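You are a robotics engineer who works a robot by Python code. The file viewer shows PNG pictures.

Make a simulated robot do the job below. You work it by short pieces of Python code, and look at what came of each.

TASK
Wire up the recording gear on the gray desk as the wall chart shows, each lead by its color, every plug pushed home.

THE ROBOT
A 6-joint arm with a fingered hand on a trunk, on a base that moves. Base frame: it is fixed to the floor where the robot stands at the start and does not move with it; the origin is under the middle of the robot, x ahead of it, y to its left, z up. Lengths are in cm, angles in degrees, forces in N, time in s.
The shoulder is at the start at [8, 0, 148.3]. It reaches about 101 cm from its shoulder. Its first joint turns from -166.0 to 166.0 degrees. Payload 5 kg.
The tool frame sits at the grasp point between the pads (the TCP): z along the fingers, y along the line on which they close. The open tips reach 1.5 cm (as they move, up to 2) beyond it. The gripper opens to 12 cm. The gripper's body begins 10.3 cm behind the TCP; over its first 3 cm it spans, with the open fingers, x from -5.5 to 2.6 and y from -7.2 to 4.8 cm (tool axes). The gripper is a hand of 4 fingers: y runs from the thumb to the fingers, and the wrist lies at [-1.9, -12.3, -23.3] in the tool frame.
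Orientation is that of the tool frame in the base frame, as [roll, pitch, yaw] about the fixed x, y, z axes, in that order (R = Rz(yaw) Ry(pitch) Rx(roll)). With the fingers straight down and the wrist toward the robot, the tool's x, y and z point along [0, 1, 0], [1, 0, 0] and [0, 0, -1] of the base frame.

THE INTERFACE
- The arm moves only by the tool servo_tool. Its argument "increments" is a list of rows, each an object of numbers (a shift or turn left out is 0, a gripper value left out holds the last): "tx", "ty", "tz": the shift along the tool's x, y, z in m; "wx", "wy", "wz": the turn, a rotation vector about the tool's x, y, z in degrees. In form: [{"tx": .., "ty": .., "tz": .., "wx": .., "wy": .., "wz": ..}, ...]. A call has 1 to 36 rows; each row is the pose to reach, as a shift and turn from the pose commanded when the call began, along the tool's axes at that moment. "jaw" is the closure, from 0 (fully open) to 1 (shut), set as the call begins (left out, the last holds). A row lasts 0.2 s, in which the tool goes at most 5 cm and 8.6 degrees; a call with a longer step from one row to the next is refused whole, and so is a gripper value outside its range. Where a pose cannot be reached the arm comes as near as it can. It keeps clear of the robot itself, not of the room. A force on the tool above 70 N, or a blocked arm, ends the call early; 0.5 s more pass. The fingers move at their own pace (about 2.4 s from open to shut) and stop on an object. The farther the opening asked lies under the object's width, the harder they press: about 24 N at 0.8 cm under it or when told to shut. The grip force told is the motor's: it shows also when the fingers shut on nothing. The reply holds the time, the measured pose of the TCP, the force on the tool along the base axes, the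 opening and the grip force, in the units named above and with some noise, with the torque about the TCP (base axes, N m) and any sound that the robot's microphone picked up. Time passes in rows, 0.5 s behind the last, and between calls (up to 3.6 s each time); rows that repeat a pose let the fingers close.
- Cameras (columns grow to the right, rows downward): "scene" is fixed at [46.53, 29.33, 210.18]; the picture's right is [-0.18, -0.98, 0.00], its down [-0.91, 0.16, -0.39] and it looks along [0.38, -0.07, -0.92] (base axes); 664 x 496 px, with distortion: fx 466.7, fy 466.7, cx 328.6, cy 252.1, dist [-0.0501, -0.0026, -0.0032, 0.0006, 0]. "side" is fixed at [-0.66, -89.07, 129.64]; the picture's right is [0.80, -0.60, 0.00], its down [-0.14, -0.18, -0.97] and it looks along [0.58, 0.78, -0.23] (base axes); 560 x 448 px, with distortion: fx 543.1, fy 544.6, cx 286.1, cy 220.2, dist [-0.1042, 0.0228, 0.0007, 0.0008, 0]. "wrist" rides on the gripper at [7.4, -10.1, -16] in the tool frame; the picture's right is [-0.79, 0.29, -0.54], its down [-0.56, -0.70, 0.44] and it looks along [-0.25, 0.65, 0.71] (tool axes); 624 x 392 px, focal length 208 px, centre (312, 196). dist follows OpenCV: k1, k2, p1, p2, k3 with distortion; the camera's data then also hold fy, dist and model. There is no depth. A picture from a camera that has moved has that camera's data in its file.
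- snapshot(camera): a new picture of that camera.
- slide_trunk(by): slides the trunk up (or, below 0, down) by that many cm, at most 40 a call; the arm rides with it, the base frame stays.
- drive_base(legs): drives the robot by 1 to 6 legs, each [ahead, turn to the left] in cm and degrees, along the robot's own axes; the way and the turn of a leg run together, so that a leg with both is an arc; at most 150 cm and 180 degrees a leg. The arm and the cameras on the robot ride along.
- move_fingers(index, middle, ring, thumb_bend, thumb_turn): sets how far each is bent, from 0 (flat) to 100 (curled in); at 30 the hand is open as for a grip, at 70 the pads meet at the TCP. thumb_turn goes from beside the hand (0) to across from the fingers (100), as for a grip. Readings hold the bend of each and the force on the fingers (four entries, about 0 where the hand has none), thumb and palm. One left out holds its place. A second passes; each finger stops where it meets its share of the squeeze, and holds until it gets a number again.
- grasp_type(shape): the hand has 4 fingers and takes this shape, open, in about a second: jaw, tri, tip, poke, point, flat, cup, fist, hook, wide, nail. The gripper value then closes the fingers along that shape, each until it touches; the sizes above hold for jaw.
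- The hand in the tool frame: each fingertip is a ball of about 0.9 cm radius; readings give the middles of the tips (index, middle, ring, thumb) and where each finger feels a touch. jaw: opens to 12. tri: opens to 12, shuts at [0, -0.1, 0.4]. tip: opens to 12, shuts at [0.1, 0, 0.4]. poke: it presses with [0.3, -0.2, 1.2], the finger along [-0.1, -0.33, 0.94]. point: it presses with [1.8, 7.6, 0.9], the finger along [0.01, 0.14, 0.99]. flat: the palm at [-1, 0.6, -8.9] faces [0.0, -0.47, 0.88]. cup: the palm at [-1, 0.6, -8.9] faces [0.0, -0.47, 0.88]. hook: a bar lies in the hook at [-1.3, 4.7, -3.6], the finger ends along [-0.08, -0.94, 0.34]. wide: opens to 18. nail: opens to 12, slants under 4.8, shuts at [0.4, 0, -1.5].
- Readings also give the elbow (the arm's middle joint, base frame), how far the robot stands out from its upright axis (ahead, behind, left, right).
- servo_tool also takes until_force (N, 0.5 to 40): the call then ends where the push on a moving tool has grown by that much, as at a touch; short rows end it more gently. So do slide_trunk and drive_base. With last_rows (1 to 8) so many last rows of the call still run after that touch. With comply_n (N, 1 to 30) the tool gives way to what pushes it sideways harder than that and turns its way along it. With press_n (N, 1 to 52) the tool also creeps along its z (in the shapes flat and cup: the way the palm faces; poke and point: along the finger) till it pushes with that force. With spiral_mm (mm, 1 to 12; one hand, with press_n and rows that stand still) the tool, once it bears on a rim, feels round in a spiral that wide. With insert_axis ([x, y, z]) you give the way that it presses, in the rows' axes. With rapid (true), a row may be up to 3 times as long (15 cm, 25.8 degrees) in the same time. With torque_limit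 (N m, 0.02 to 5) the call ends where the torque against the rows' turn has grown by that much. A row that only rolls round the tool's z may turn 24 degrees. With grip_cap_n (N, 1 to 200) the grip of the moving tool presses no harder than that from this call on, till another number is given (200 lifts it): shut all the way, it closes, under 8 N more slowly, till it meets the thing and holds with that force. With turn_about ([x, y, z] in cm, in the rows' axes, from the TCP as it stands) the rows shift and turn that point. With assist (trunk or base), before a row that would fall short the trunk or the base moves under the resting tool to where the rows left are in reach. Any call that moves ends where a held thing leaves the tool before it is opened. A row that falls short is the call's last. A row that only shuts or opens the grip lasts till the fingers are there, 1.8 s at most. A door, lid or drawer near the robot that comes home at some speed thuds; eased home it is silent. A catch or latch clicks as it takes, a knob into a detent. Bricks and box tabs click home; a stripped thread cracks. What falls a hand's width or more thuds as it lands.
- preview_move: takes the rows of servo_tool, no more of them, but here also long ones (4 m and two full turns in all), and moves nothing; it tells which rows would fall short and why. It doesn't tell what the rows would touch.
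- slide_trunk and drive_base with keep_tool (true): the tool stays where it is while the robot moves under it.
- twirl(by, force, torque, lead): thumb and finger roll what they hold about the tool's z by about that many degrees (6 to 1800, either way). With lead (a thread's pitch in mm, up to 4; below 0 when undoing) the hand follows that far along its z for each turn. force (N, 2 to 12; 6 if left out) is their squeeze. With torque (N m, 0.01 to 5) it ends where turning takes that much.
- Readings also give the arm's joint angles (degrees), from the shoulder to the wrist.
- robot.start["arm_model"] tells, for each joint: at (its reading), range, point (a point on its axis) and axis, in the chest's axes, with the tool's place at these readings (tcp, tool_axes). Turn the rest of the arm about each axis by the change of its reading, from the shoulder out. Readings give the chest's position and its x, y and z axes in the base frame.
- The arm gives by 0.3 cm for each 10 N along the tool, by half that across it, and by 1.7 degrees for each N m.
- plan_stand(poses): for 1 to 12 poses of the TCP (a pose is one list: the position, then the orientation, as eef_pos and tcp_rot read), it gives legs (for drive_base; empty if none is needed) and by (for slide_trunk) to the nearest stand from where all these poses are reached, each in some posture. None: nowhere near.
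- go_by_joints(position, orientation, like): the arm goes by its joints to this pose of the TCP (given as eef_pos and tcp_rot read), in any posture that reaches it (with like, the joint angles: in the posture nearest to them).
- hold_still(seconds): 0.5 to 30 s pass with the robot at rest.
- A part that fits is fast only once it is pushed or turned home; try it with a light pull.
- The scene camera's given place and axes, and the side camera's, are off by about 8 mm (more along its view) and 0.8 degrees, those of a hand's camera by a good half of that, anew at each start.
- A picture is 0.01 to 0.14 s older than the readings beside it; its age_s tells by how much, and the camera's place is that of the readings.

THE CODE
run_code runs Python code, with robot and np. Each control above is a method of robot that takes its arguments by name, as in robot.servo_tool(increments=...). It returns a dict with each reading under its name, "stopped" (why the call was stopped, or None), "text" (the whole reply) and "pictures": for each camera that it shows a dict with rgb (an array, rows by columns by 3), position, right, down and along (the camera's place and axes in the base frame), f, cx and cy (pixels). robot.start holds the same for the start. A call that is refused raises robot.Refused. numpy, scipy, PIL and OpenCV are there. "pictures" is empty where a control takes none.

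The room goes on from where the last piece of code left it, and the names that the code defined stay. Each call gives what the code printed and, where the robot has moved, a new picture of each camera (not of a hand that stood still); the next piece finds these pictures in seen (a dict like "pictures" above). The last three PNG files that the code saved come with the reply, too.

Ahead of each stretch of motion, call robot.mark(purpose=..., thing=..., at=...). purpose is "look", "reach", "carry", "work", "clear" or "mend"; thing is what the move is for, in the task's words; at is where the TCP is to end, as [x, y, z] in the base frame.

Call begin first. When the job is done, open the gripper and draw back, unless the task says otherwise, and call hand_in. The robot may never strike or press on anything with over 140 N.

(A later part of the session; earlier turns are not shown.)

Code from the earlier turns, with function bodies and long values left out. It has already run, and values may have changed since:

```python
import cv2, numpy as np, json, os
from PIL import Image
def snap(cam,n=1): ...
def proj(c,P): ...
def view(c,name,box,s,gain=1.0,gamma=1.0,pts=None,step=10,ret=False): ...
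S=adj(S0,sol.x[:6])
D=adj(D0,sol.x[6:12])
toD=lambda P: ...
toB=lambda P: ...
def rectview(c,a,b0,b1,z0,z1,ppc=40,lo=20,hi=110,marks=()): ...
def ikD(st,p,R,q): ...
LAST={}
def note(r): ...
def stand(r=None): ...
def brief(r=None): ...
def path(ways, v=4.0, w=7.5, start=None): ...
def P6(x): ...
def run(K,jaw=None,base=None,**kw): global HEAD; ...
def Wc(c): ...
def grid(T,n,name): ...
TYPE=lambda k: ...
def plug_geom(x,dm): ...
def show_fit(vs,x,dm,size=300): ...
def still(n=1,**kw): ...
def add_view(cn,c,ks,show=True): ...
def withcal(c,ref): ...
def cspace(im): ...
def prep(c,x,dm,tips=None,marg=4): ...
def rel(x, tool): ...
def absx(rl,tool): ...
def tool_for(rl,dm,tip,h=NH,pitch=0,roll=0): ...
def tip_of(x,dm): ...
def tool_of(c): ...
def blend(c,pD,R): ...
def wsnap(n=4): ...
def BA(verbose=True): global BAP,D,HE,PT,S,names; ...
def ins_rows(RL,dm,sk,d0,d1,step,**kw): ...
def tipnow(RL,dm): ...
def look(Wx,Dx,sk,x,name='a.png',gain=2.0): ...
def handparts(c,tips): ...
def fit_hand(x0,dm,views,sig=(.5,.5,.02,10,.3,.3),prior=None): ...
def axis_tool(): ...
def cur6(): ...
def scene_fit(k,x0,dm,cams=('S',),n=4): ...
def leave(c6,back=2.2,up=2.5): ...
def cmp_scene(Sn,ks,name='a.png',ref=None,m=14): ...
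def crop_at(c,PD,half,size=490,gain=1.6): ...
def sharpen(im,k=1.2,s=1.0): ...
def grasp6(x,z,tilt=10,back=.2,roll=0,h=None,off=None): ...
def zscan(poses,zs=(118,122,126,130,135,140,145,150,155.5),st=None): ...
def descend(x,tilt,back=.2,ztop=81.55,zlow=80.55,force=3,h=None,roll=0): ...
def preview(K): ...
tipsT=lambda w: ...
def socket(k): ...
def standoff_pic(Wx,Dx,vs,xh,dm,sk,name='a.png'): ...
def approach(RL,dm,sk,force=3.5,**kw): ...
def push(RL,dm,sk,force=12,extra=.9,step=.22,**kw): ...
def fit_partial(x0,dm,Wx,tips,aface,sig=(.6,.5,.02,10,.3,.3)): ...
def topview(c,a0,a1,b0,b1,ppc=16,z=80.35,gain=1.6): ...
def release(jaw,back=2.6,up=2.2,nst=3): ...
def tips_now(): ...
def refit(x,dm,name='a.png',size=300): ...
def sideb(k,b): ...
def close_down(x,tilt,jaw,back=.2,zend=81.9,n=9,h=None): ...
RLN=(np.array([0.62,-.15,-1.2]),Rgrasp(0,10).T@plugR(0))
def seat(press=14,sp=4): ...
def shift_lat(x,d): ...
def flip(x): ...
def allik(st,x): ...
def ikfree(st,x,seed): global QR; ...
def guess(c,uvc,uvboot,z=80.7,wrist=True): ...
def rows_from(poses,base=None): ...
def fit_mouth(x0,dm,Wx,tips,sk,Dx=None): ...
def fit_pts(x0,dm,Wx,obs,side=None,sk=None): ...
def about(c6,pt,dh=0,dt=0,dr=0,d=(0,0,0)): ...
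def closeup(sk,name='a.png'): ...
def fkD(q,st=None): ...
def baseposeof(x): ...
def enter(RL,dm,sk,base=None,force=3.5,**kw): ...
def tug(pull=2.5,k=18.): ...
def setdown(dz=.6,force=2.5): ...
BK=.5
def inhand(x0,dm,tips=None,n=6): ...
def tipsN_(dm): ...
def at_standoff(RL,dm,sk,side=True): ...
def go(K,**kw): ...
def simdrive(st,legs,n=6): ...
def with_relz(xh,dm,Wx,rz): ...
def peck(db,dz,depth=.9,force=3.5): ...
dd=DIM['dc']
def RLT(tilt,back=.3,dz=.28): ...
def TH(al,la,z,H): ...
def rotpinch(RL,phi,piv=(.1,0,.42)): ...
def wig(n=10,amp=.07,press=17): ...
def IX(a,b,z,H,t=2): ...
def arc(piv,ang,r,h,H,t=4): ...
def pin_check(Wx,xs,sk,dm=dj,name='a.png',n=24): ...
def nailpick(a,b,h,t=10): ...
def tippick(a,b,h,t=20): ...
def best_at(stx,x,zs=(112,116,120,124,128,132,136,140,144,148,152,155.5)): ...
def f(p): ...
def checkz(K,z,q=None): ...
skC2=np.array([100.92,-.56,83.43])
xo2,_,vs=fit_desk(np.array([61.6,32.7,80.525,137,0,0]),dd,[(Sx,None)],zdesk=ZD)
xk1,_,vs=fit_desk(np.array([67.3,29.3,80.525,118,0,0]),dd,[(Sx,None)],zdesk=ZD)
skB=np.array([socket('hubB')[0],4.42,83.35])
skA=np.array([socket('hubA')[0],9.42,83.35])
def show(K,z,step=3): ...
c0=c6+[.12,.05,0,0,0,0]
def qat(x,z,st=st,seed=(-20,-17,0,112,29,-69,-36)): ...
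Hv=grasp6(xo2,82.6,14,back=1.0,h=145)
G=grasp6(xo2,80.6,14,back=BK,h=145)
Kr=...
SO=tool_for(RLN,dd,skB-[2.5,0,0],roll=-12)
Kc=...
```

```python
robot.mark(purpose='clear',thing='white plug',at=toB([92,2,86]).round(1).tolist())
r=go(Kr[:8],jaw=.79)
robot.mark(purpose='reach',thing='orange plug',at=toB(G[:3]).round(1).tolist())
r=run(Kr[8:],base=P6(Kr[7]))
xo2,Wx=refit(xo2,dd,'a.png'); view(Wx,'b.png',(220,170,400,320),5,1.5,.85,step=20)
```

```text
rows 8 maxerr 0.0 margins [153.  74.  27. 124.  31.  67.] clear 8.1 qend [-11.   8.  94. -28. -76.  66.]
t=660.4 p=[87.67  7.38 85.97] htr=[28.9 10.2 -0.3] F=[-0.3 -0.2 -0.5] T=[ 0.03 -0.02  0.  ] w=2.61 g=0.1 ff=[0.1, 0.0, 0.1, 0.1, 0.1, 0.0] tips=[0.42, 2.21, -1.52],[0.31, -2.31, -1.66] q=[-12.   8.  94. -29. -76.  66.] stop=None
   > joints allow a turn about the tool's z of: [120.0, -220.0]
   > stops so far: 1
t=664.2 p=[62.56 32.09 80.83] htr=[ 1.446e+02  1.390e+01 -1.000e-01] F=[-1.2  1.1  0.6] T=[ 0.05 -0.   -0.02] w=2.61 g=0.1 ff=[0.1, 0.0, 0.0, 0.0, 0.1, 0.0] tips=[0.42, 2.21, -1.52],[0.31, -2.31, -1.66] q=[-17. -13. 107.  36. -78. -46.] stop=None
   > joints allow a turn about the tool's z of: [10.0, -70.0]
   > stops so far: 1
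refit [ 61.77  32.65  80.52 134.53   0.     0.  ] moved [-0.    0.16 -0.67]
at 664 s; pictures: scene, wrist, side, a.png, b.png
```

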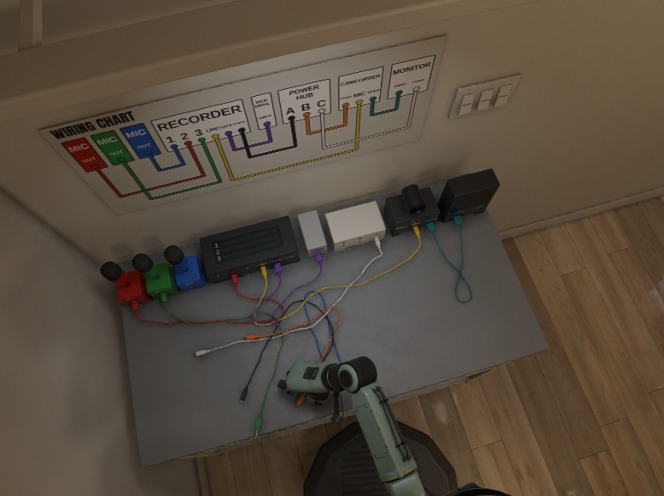

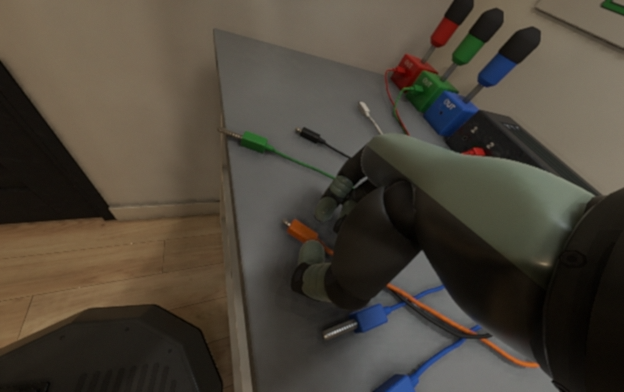

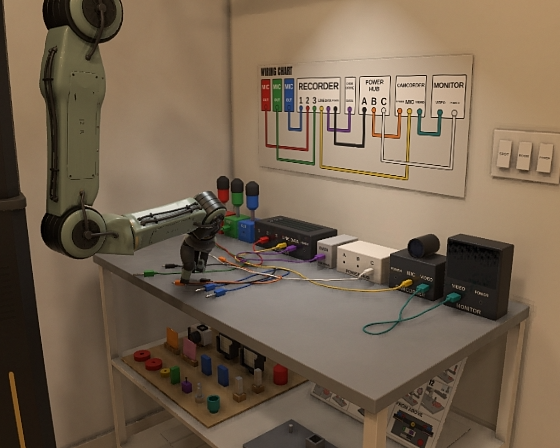

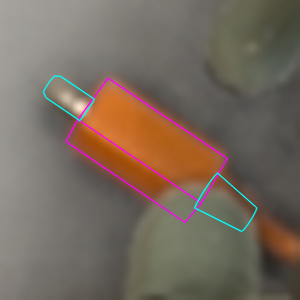

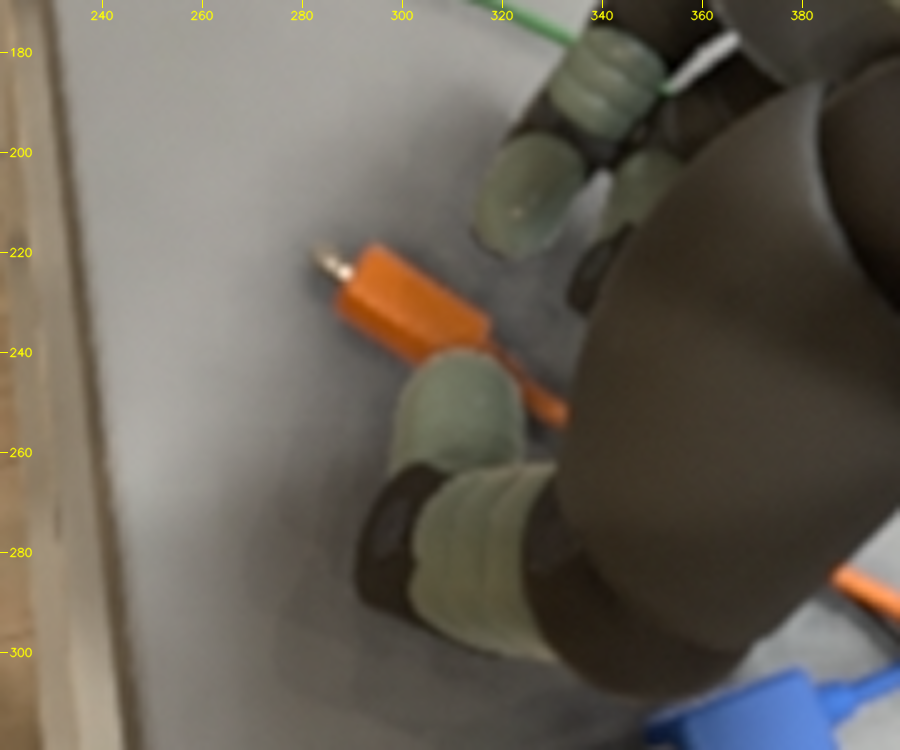

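```python
r=descend(xo2,14,back=BK,h=143)
r=still(2,jaw=1.0,press_n=3)
x0=xo2.copy(); x0[3]=141
xh,Wx,vs=inhand(x0,dd); RL=rel(xh,tool_of(Wx)); print(xh.round(2),RL[0].round(2),RLN[0].round(2))
grid(show_fit(vs,xh,dd,400),1,'a.png')
```

```text
t=666.8 p=[62.16 32.36 79.3 ] htr=[143.   14.   -0.2] F=[-1.  -0.4  0. ] T=[-0.03  0.01  0.01] w=2.61 g=0.0 ff=[0.1, 0.0, 0.1, 0.1, 0.9, 0.0] tips=[0.42, 2.21, -1.52],[0.31, -2.31, -1.66] q=[-18. -14. 105.  36. -74. -45.] stop=stopped in row 10: the force on the tool changed by as much as was asked; the commanded pose now lies on the row's line, as far along as the tool got
   > touch: [-, -, -, [-0.25, -1.63, -0.67]]
   > joints allow a turn about the tool's z of: [10.0, -80.0]
   > stops so far: 1
   > stopped in row 10: the force on the tool changed by as much as was asked; the commanded pose now lies on the row's line, as far along as the tool got
t=669.0 p=[62.13 32.42 79.29] htr=[143.1  14.   -0.3] F=[-0.9  1.2  4. ] T=[0.   0.01 0.03] w=0.55 g=23.7 ff=[25.2, 0.0, 0.0, 0.0, 22.9, 0.1] tips=[0.59, 1.08, -1.35],[0.21, -1.46, -1.73] q=[-18. -14. 105.  36. -74. -46.] stop=None
   > mean force: [-0.45, -0.01, 4.27]
   > touch: [[0.17, 0.48, -0.92], -, -, [-0.11, -0.78, -1.19]]
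   > joints allow a turn about the tool's z of: [10.0, -80.0]
   > stops so far: 1
[ 61.53  32.43  80.52 148.82   0.     0.  ] [ 0.65 -0.29 -1.06] [ 0.62 -0.15 -1.2 ]
at 669 s; pictures: scene, wrist, side, a.png
```

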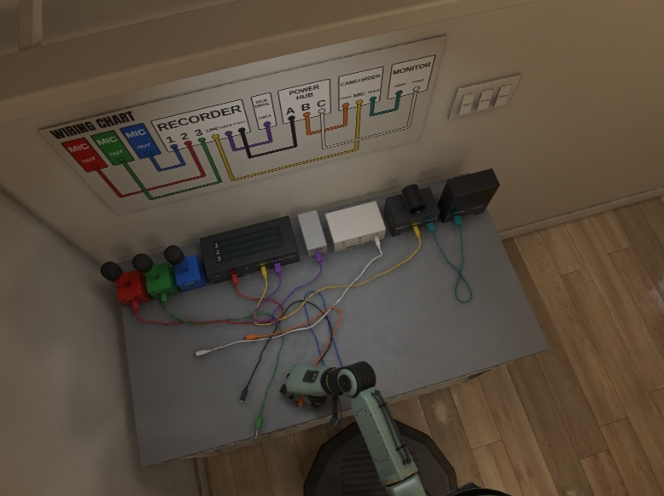

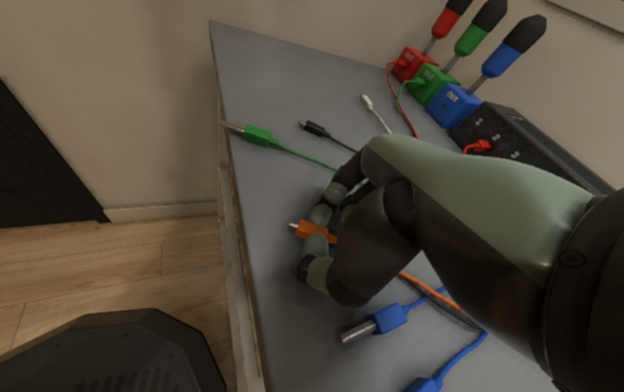

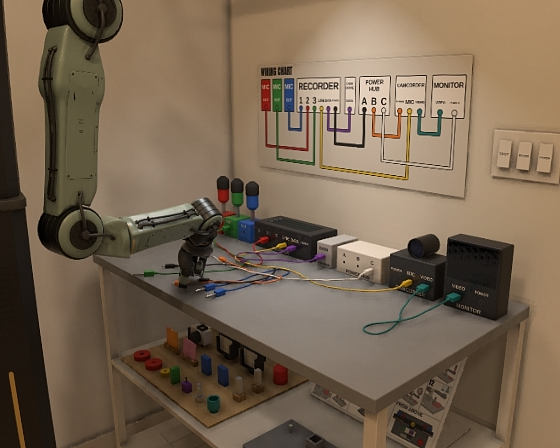

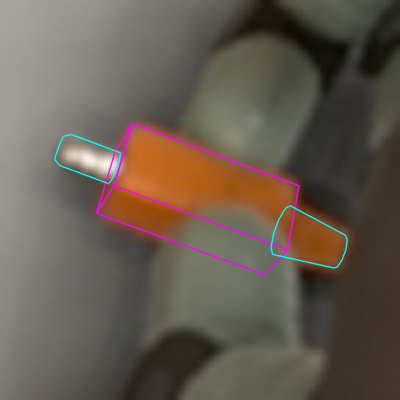

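```python
ROLL=-12
SO=tool_for(RL,dd,skB-[2.5,0,0],roll=ROLL); IN=tool_for(RL,dd,skB+[1.5,0,0],roll=ROLL); print(SO.round(1))
c6=cur6()
Wp=[c6+[.4,-.3,2,1,0,0],[66,27.5,85,150,12,0],[72,19,88.5,146,10,0],[79.5,12.5,91,112,10,0],[84,9,91,60,12,-3],[89,6,87,12,13,-9],[92.5,4.6,83.3,SO[3]+2,SO[4],-11.5],SO]
K=path(Wp,v=3,w=7.5)
for z in (145,142,139): show(np.vstack([K,IN]),z)
preview(K)
```

```text
[ 95.7   3.9  82.2  -5.6  15.3 -12.1]
rows 31 maxerr 0.04 margins [146.  53.  10. 108.  16.  41.] clear 6.6 qend [-17.  49.  12. -56. -69. 131.]
   J2min -13.0 J4 12.0 112.0 J6 -99.0
rows 31 maxerr 0.0 margins [146.  53.  31. 112.  12.  54.] clear 6.5 qend [-17.  40.  36. -52. -78. 118.]
   J2min -13.0 J4 36.0 116.0 J6 -103.0
rows 31 maxerr 0.0 margins [146.  53.  28. 112.   8.  60.] clear 6.5 qend [-17.  37.  46. -52. -83. 112.]
   J2min -13.0 J4 46.0 119.0 J6 -107.0
preview: every row is in reach
fingertips at the last pose, as now bent (base frame): [[95.1, 12.2, 83.9], [92.1, 14.6, 88.3], [89.7, 15.0, 88.4], [94.7, 14.8, 83.5]]
at 669 s; pictures: scene, wrist, side
```

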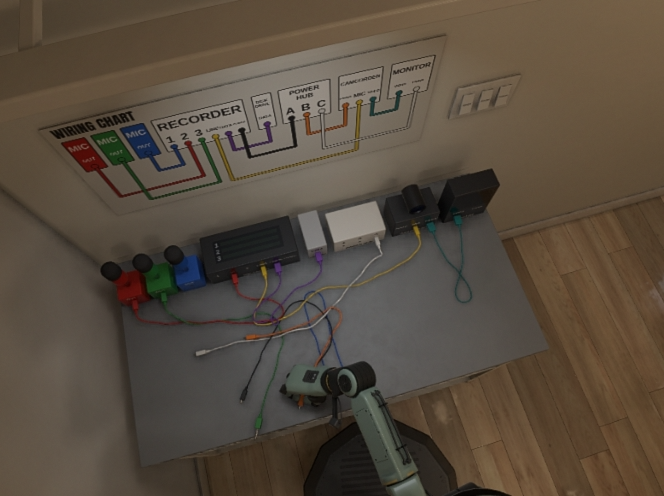

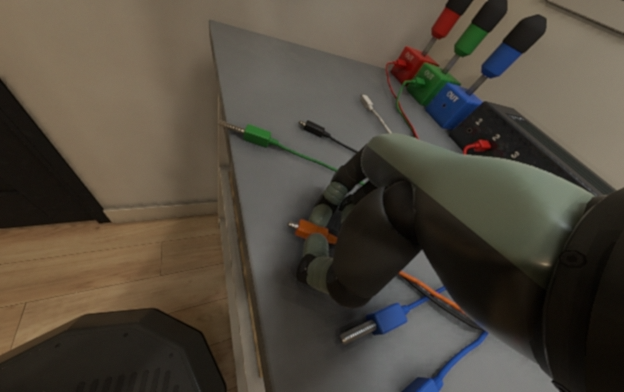

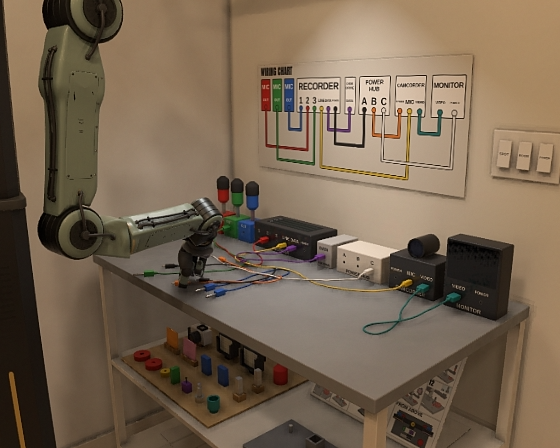

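```python
robot.mark(purpose='carry',thing='orange plug to hub B',at=toB(SO[:3]).round(1).tolist())
K=path(Wp[:5]+[[89.5,5.2,87.5,3,14,-10]],v=3,w=7.5); r=go(K)
r=note(robot.slide_trunk(by=-4.3)); brief(r); print(stand())
Wh=wsnap(8)
ia=rectview(Wh,skB[0],12,-4,80,88,ppc=60,lo=20,hi=170,marks=[(skC2[1],83.35),(skB[1],83.35),(skA[1],83.35)]); Image.fromarray(ia).save('b.png')
K=path([[92.8,4.2,82.5,SO[3],SO[4],-12],SO],v=1.6,w=4); r=go(K)
xh,Wx=at_standoff(RL,dd,skB)
```

```text
rows 28 maxerr 0.0 margins [146.  53.  35. 116.  16.  75.] clear 12.9 qend [-18.  16.  81. -48. -87.  97.]
t=675.1 p=[89.48  5.06 87.35] htr=[  2.7  13.8 -10.3] F=[-0.1  0.1 -0.3] T=[ 0.02 -0.    0.03] w=0.55 g=10.6 ff=[13.2, 0.0, 0.1, 0.1, 14.1, 0.0] tips=[0.51, 1.01, -1.49],[0.46, -1.5, -1.66] q=[-18.  16.  81. -48. -87.  97.] stop=None
   > touch: [[0.52, 0.33, -1.43], -, -, [0.42, -0.76, -1.41]]
   > joints allow a turn about the tool's z of: [80.0, -250.0]
   > stops so far: 1
t=676.2 p=[89.58  5.12 83.09] htr=[  3.   13.8 -10.4] F=[ 0.2 -0.2 -0.2] T=[ 0.05 -0.   -0.02] w=0.64 g=10.8 ff=[9.2, 0.0, 0.0, 0.0, 9.4, 0.0] tips=[0.51, 1.01, -1.49],[0.53, -1.58, -1.71] q=[-18.  16.  80. -48. -87.  97.] stop=None
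   > touch: [[0.49, 0.41, -1.47], -, -, [0.43, -0.8, -1.63]]
   > stops so far: 1
(np.float64(24.873937202477308), np.float64(15.809011608801343), np.float64(-10.268358620147607), np.float64(141.12))
rows 6 maxerr 0.0 margins [146.  83.  54. 113.  27.  61.] clear 7.0 qend [-17.  30.  56. -51. -85. 111.]
t=677.7 p=[95.72  3.92 82.23] htr=[ -5.4  14.8 -12. ] F=[-1.   0.5 -1.1] T=[-0.01 -0.03 -0.02] w=0.63 g=10.6 ff=[9.3, 0.0, 0.0, 0.0, 9.5, 0.1] tips=[0.51, 1.01, -1.49],[0.37, -1.57, -1.73] q=[-17.  30.  57. -51. -85. 110.] stop=None
   > touch: [[0.41, 0.43, -1.38], -, -, [0.32, -0.78, -1.55]]
   > joints allow a turn about the tool's z of: [40.0, -220.0]
   > stops so far: 1
plug [ 96.21   4.35  83.47  -8.9   -0.25 -11.96] tip-sk [-2.43 -0.43  0.11] rel [ 0.74 -0.29 -1.02]
free pitch [ 96.28   4.34  83.47  -1.7    7.92 -11.97] tip-sk [-2.36 -0.15  0.43] 1462 1337
at 678 s; pictures: scene, wrist, side, b.png, a.png
```

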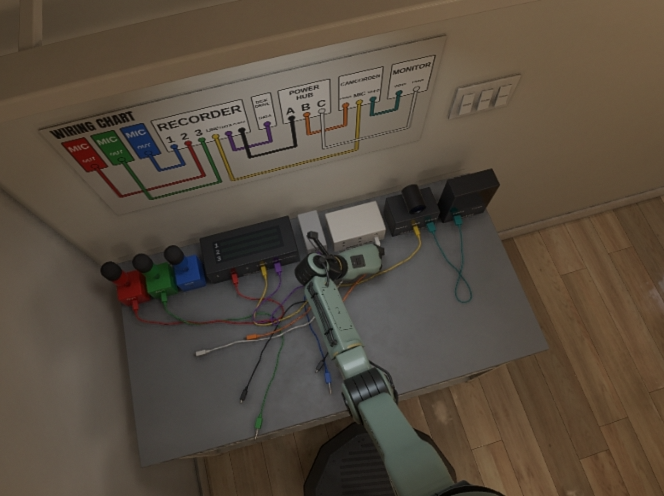

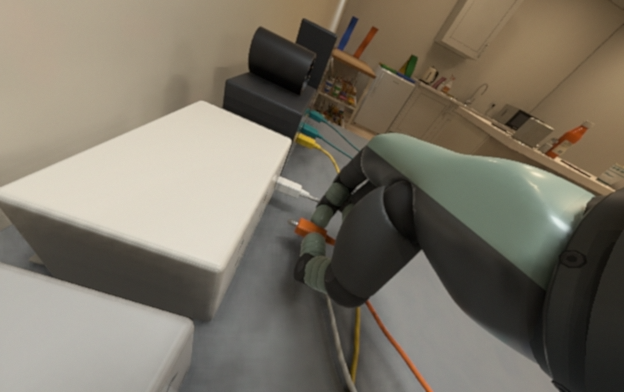

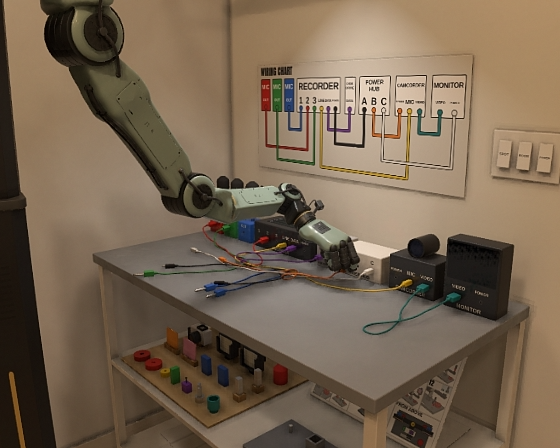

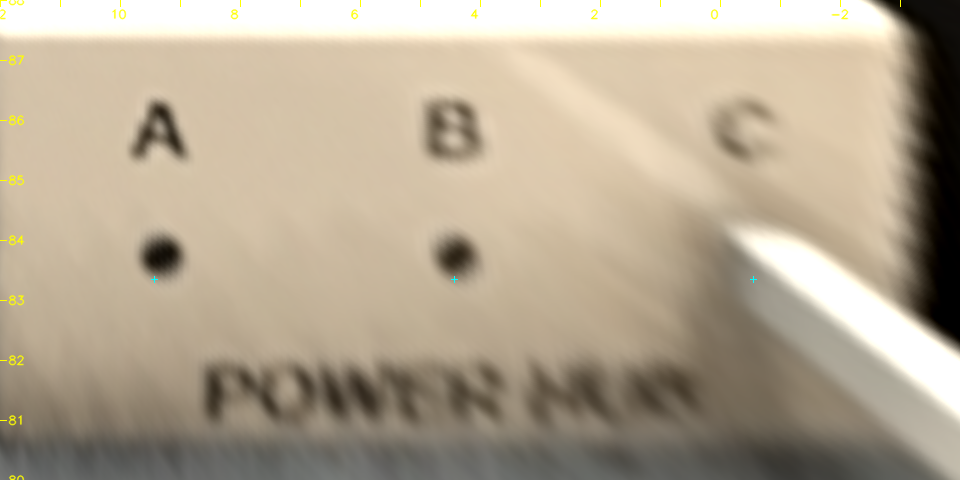

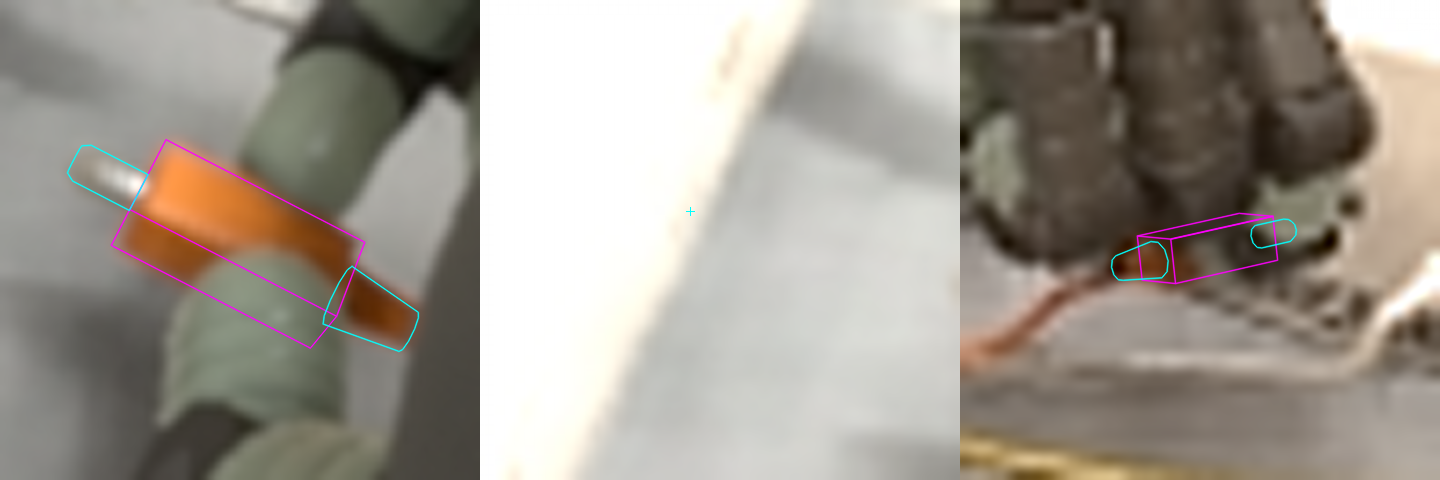

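```python
def hyp(Wx,RL,dm,phs=(0,5,10),name='a.png',sk=None,rz=None):
    Dx=withcal(snap('side',24),D); Ds=dict(Dx); Ds['rgb']=sharpen(Dx['rgb'].astype(np.float32),.5); T_=tool_of(Wx); out=[];t1=[];t2=[]
    tips=tipsN_(dm) if LAST['shape']=='nail' else tipsT(dm[1]-.3)
    for ph in phs:
        x0=absx(RL,T_); x0[4]+=ph
        x1,vs,c=fit_hand(x0,dm,[(Wx,tips)],sig=(.5,.5,.02,12,.2,.3))
        if rz is not None: x1=absx(with_relz(x1,dm,Wx,rz),T_)
        print(ph,x1.round(2),'tip-sk',(tip_of(x1,dm)-sk).round(2),round(c)); out.append(x1)
        t1+=show_fit(vs,x1,dm,400); u=proj(D,toB(x1[:3]))[0].astype(int); box=(u[0]-14,u[1]-10,u[0]+11,u[1]+10); s=16
        im=view(Ds,'',box,s,2.6,.7,ret=True,step=0); B,pin,boot,R=plug_geom(x1,dm)
        for P_ in (B,pin,boot):
            uv=(proj(D,P_)-box[:2]+.5)*s-.5; cv2.polylines(im,[cv2.convexHull(np.round(uv*16).astype(np.int32))],True,(0,255,255),1,cv2.LINE_AA,4)
        t2.append(im)
    Image.fromarray(np.vstack([np.hstack(t1),np.hstack(t2)])).save(name); return out
hs=hyp(Wx,RL,dd,(0,5,10),sk=skB)
```

```text
0 [ 9.620e+01  4.360e+00  8.348e+01 -8.930e+00 -6.000e-02 -1.193e+01] tip-sk [-2.44 -0.42  0.12] 1488
5 [ 96.25   4.35  83.47  -4.47   4.78 -11.97] tip-sk [-2.38 -0.25  0.31] 1382
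10 [ 96.31   4.36  83.48  -0.37   9.74 -12.  ] tip-sk [-2.34 -0.08  0.52] 1320
at 678 s; pictures: a.png
```

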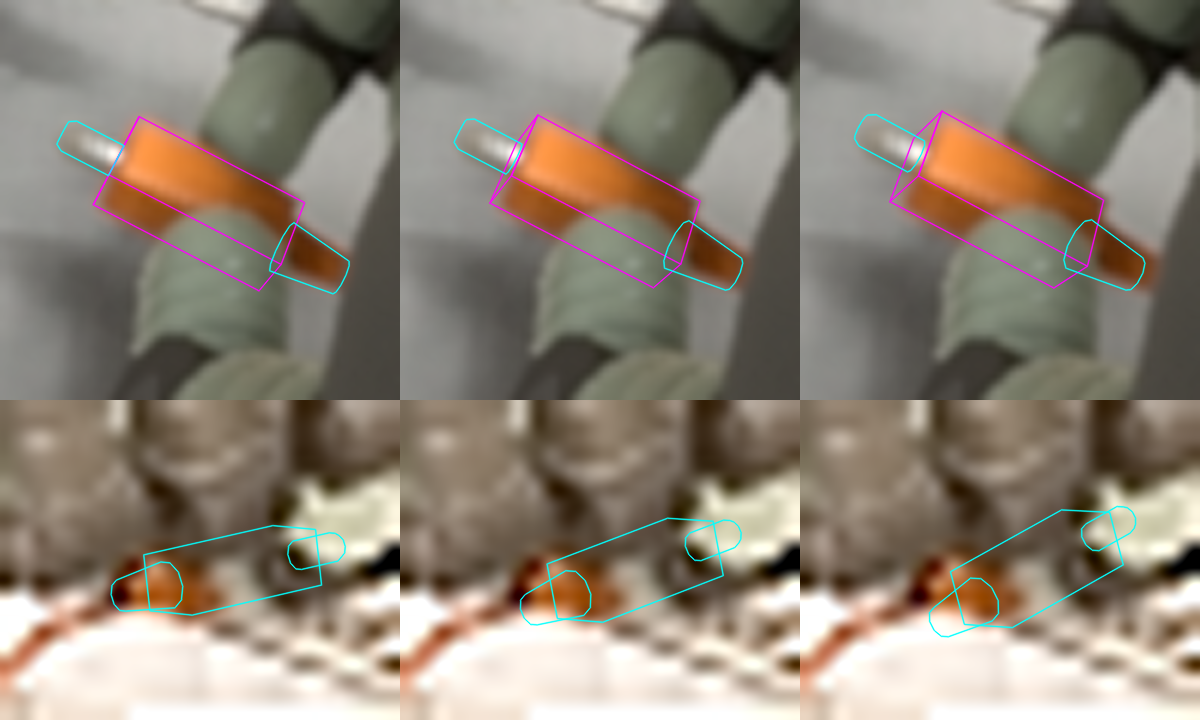

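```python
x1=.6*hs[0]+.4*hs[1]; RL=rel(x1,tool_of(Wx)); skB2=np.array([skB[0],4.42,83.38])
robot.mark(purpose='work',thing='orange plug into hub B',at=toB(tool_for(RL,dd,skB2+[.9,0,0],roll=ROLL)[:3]).round(1).tolist())
r=enter(RL,dd,skB2,tool_of(Wx),roll=ROLL)
Wx=wsnap(6); view(Wx,'a.png',(260,170,360,270),7,1.3,1,step=10)
```

```text
rows 16 maxerr 0.0 margins [147.  91.  49. 113.  31.  63.] clear 6.8 qend [-16.  33.  51. -51. -78. 105.]
t=681.4 p=[98.47  3.86 82.19] htr=[  1.7  13.5 -11.9] F=[-1.  -1.2  0.4] T=[-0.01 -0.07 -0.04] w=0.58 g=21.6 ff=[18.7, 0.0, 0.1, 0.0, 18.4, 0.0] tips=[0.57, 0.98, -1.61],[0.42, -1.57, -1.71] q=[-16.  32.  53. -51. -79. 105.] stop=stopped in row 15: the force on the tool changed by as much as was asked; the commanded pose now lies on the row's line, as far along as the tool got
   > touch: [[0.55, 0.37, -1.38], -, -, [0.24, -0.79, -1.28]]
   > joints allow a turn about the tool's z of: [30.0, -190.0]
   > stops so far: 1
   > stopped in row 15: the force on the tool changed by as much as was asked; the commanded pose now lies on the row's line, as far along as the tool got
tip-sk [ 0.34 -0.03 -0.09]
at 681 s; pictures: scene, wrist, side, a.png
```

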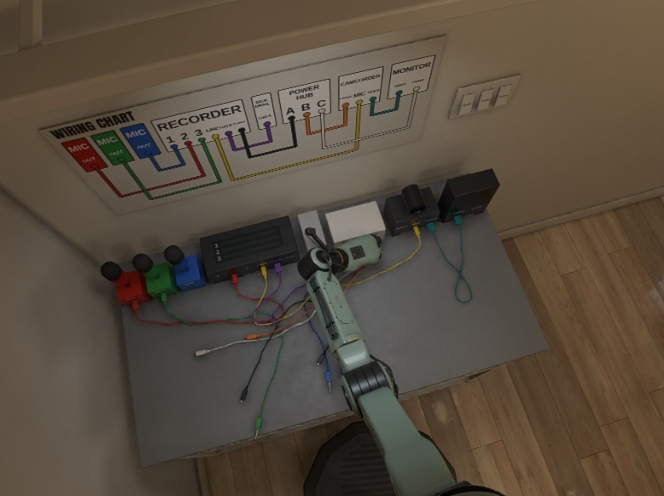

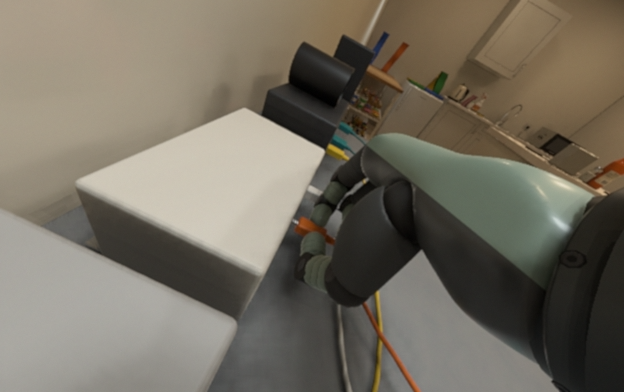

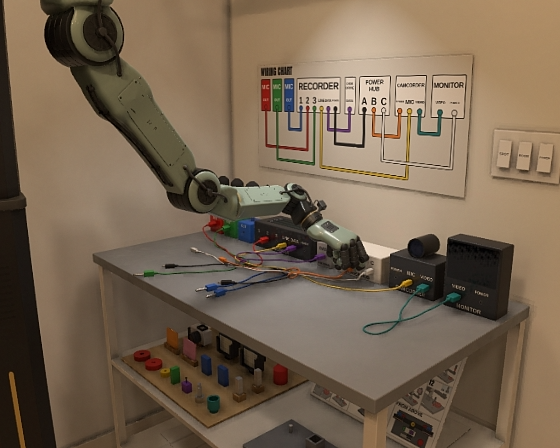

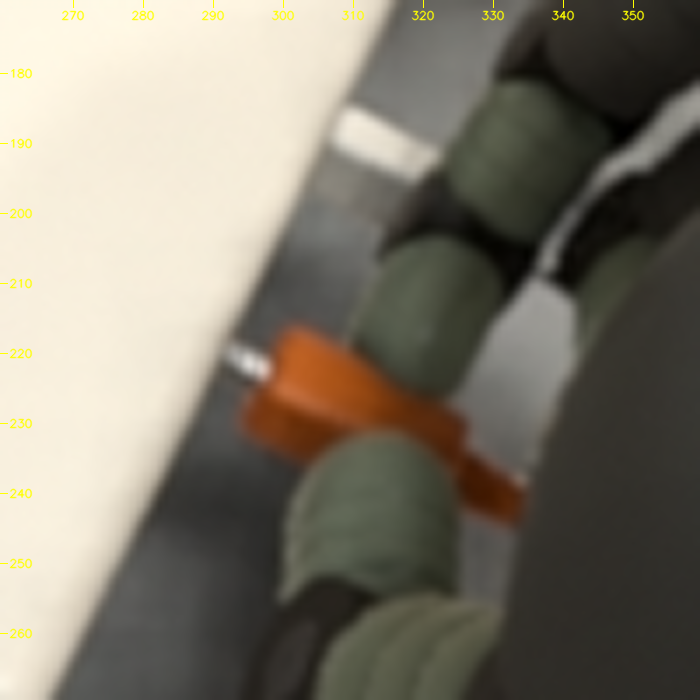

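```python
c6=cur6(); K=np.array([c6+[0,-.04,.05,0,0,0]]*7)
r=run(K,press_n=15,insert_axis=axis_tool()); print((tipnow(RL,dd)-skB2).round(2))
Wx=wsnap(6); view(Wx,'a.png',(260,170,360,270),7,1.5,.9,step=10)
```

```text
t=683.0 p=[98.76  3.97 82.05] htr=[  1.6  13.5 -11.9] F=[-14.   -2.    1.1] T=[ 0.02 -0.21  0.01] w=0.48 g=24.7 ff=[21.1, 0.0, 0.0, 0.0, 21.1, 0.1] tips=[0.57, 0.98, -1.61],[0.24, -1.48, -1.76] q=[-16.  33.  50. -51. -78. 106.] stop=None
   > mean force: [-10.17, -2.2, 1.22]
   > touch: [[0.41, 0.37, -1.23], -, -, [0.15, -0.81, -1.34]]
   > joints allow a turn about the tool's z of: [20.0, -180.0]
   > stops so far: 1
[ 0.63  0.07 -0.23]
at 683 s; pictures: scene, wrist, side, a.png
```

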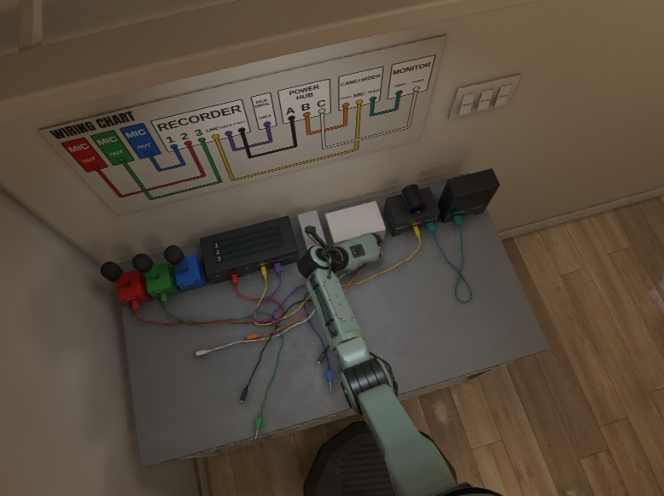

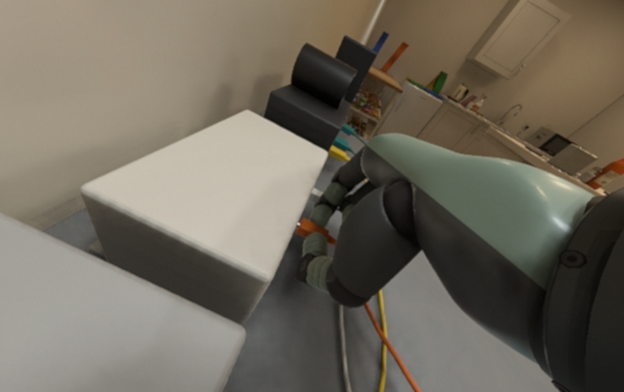

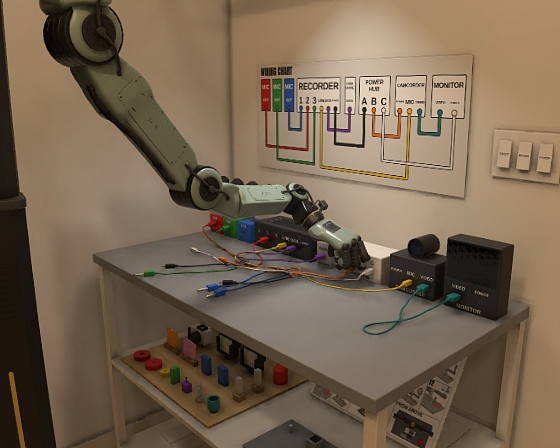

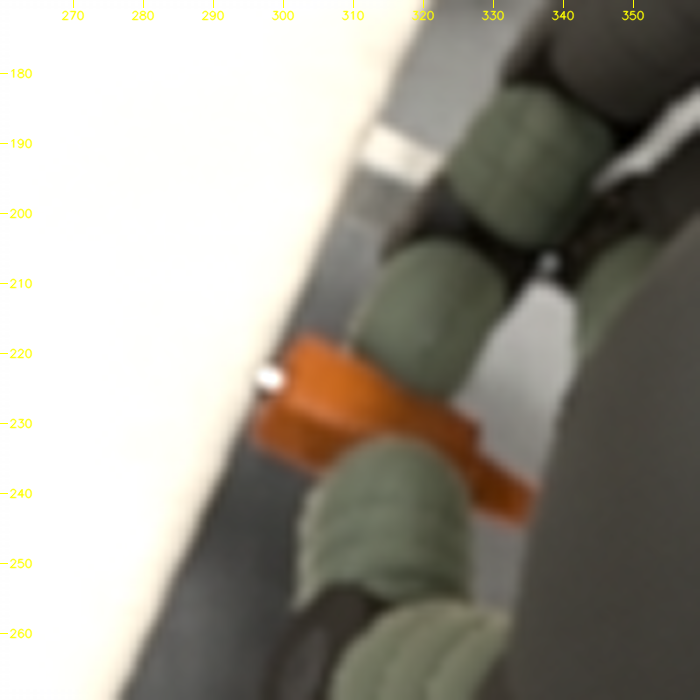

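```python
x0=absx(RL,tool_of(Wx)); xf,vs,c=fit_hand(x0,dd,[(Wx,tipsN_(dd))],sig=(.5,.5,.02,10,.3,.3)); print(xf.round(2),(tip_of(xf,dd)-skB2).round(2))
c6=cur6(); r=run(np.array([c6+[-.25,-.08,.08,0,0,0],c6+[-.35,-.15,.16,0,0,0]]))
r=wig(10,.07,17); print((tipnow(RL,dd)-skB2).round(2))
Wx=wsnap(6); view(Wx,'a.png',(260,170,360,270),7,1.5,.9,step=10)
```

```text
[ 99.17   4.29  83.18   0.76   0.6  -11.81] [ 0.56 -0.1  -0.17]
t=683.7 p=[98.8   3.71 82.29] htr=[  2.   13.6 -11.8] F=[-7.8  1.2 -1. ] T=[ 0.03 -0.07  0.04] w=0.43 g=24.2 ff=[21.0, 0.0, 0.0, 0.0, 23.0, 0.0] tips=[0.57, 0.98, -1.61],[0.24, -1.48, -1.76] q=[-16.  32.  52. -51. -78. 105.] stop=None
   > touch: [[0.45, 0.37, -1.33], -, -, [0.24, -0.89, -1.22]]
   > joints allow a turn about the tool's z of: [20.0, -190.0]
   > stops so far: 1
t=685.9 p=[99.38  3.7  82.37] htr=[  1.9  13.5 -11.9] F=[-17.2   2.3   1.2] T=[-0.01 -0.24  0.07] w=0.48 g=23.6 ff=[20.8, 0.1, 0.0, 0.0, 24.0, 0.0] tips=[0.47, 1.0, -1.49],[0.24, -1.48, -1.76] q=[-16.  34.  49. -51. -78. 106.] stop=None
   > touch: [[0.2, 0.43, -1.12], -, -, [0.08, -0.81, -1.33]]
   > joints allow a turn about the tool's z of: [20.0, -180.0]
   > heard: snap
   > stops so far: 1
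[ 1.24 -0.19  0.09]
at 686 s; pictures: scene, wrist, side, a.png
```

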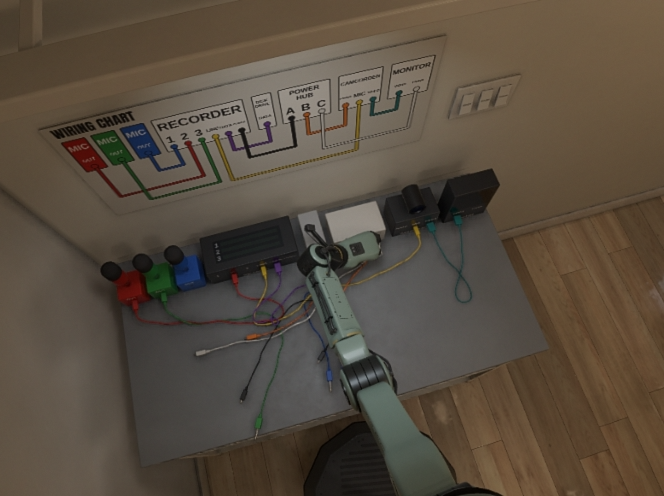

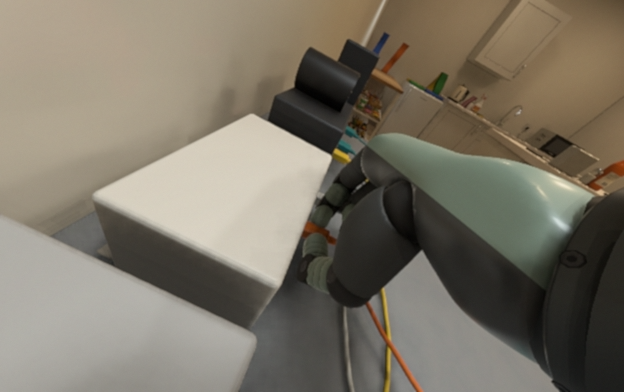

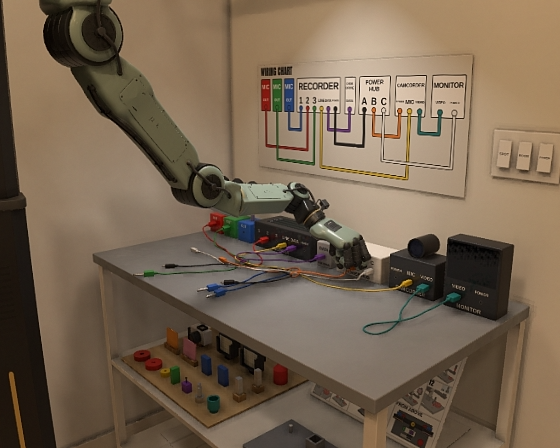

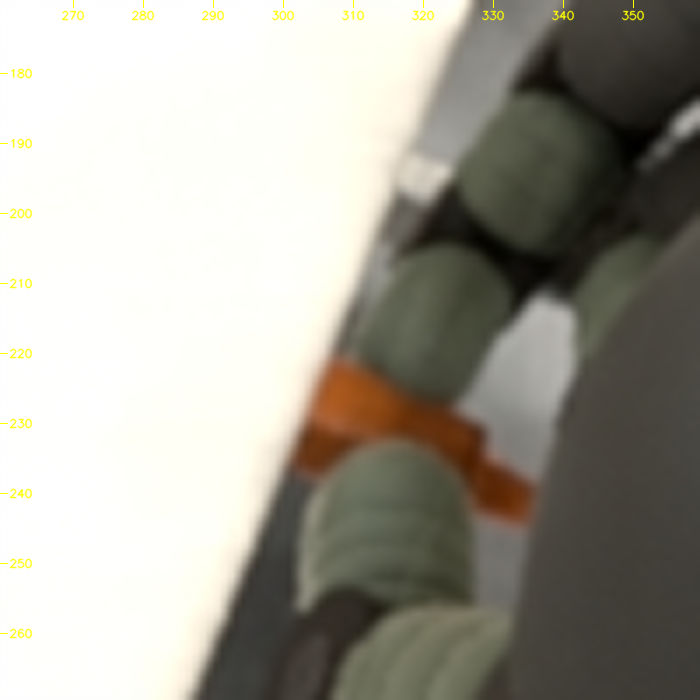

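```python
r=tug(3.0,19.); print((tipnow(RL,dd)-skB2).round(2))
ok=toD(LAST['ft_force'])[0]>1.2
if not ok:
    c6=cur6(); r=run(np.array([c6+[-.12,0,0,0,0,0],c6+[-.22,0,0,0,0,0],c6+[-.22,0,0,0,0,0]])); print((tipnow(RL,dd)-skB2).round(2))
Wx=wsnap(6); view(Wx,'a.png',(260,170,360,270),5,1.5,.9,step=10)
```

```text
t=687.1 p=[99.11  3.84 82.21] htr=[  2.4  13.  -12.2] F=[ 1.2  2.5 -0.1] T=[-0.03 -0.03  0.06] w=0.49 g=24.4 ff=[19.0, 0.1, 0.0, 0.1, 22.0, 0.1] tips=[0.47, 1.0, -1.49],[0.48, -1.51, -1.74] q=[-16.  33.  51. -51. -78. 105.] stop=None
   > touch: [[0.4, 0.32, -1.39], -, -, [0.45, -0.92, -1.3]]
   > joints allow a turn about the tool's z of: [20.0, -190.0]
   > stops so far: 1
[ 0.98 -0.02 -0.1 ]
at 687 s; pictures: scene, wrist, side, a.png
```

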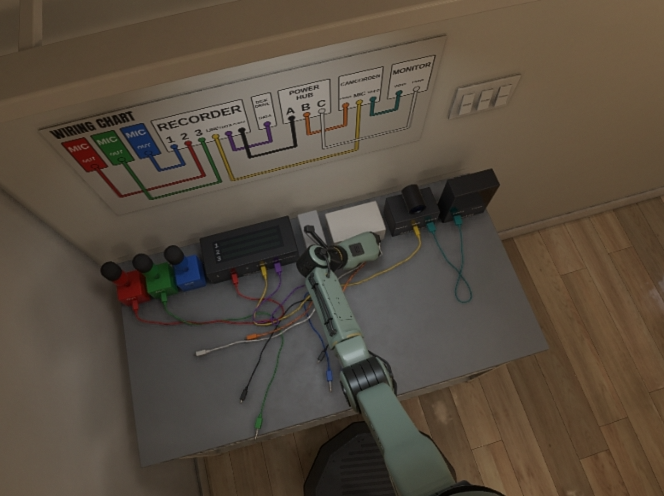

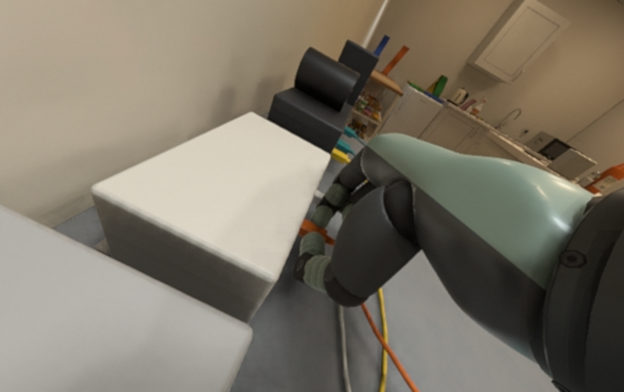

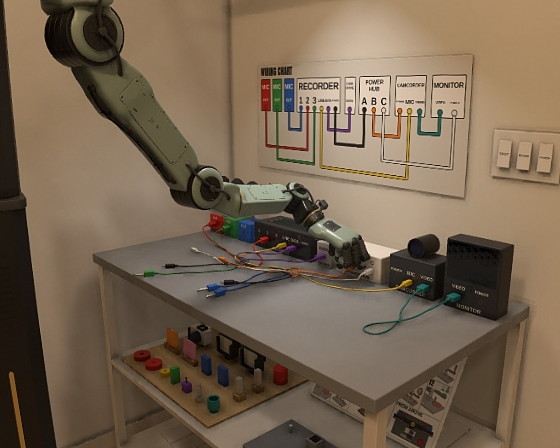

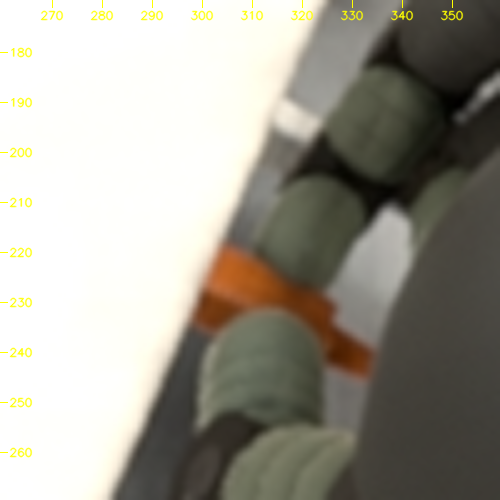

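```python
c6=cur6(); c0=c6+[.05,.06,0,0,0,0]
robot.mark(purpose='clear',thing='orange plug',at=toB([92,5,87]).round(1).tolist())
K=np.vstack([[c0,c0],path([c0+[-1.5,.2,1.3,0,0,0],[92,6,86.5,10,12,-8],[84,10,87,65,10,0],[80,13,86.5,100,10,0]],v=3,w=8,start=c0)])
r=go(K,jaw=.82)
Wx=wsnap(8); Sx=withcal(snap('scene',8),S)
Image.fromarray(np.hstack([topview(Sx,55,103,-5,62,ppc=14),topview(Wc(Wx),55,103,5,45,ppc=14,gain=1.3)])).save('b.png')
view(Wx,'a.png',(60,100,420,392),3.6,1.4,.85,step=20)
```

```text
rows 18 maxerr 0.0 margins [147.  66.  35. 113.  29.  67.] clear 6.7 qend [  4.   0. 111.  22. -80. -19.]
t=691.9 p=[79.92 12.99 86.79] htr=[99.7  9.9 -0.6] F=[-0.5  0.1  0.1] T=[0.03 0.02 0.01] w=2.25 g=0.1 ff=[0.1, 0.0, 0.0, 0.0, 0.1, 0.0] tips=[0.38, 1.97, -1.54],[0.39, -2.13, -1.64] q=[  4.   0. 112.  22. -80. -19.] stop=None
   > joints allow a turn about the tool's z of: [100.0, -80.0]
   > stops so far: 1
at 692 s; pictures: scene, wrist, side, b.png, a.png
```

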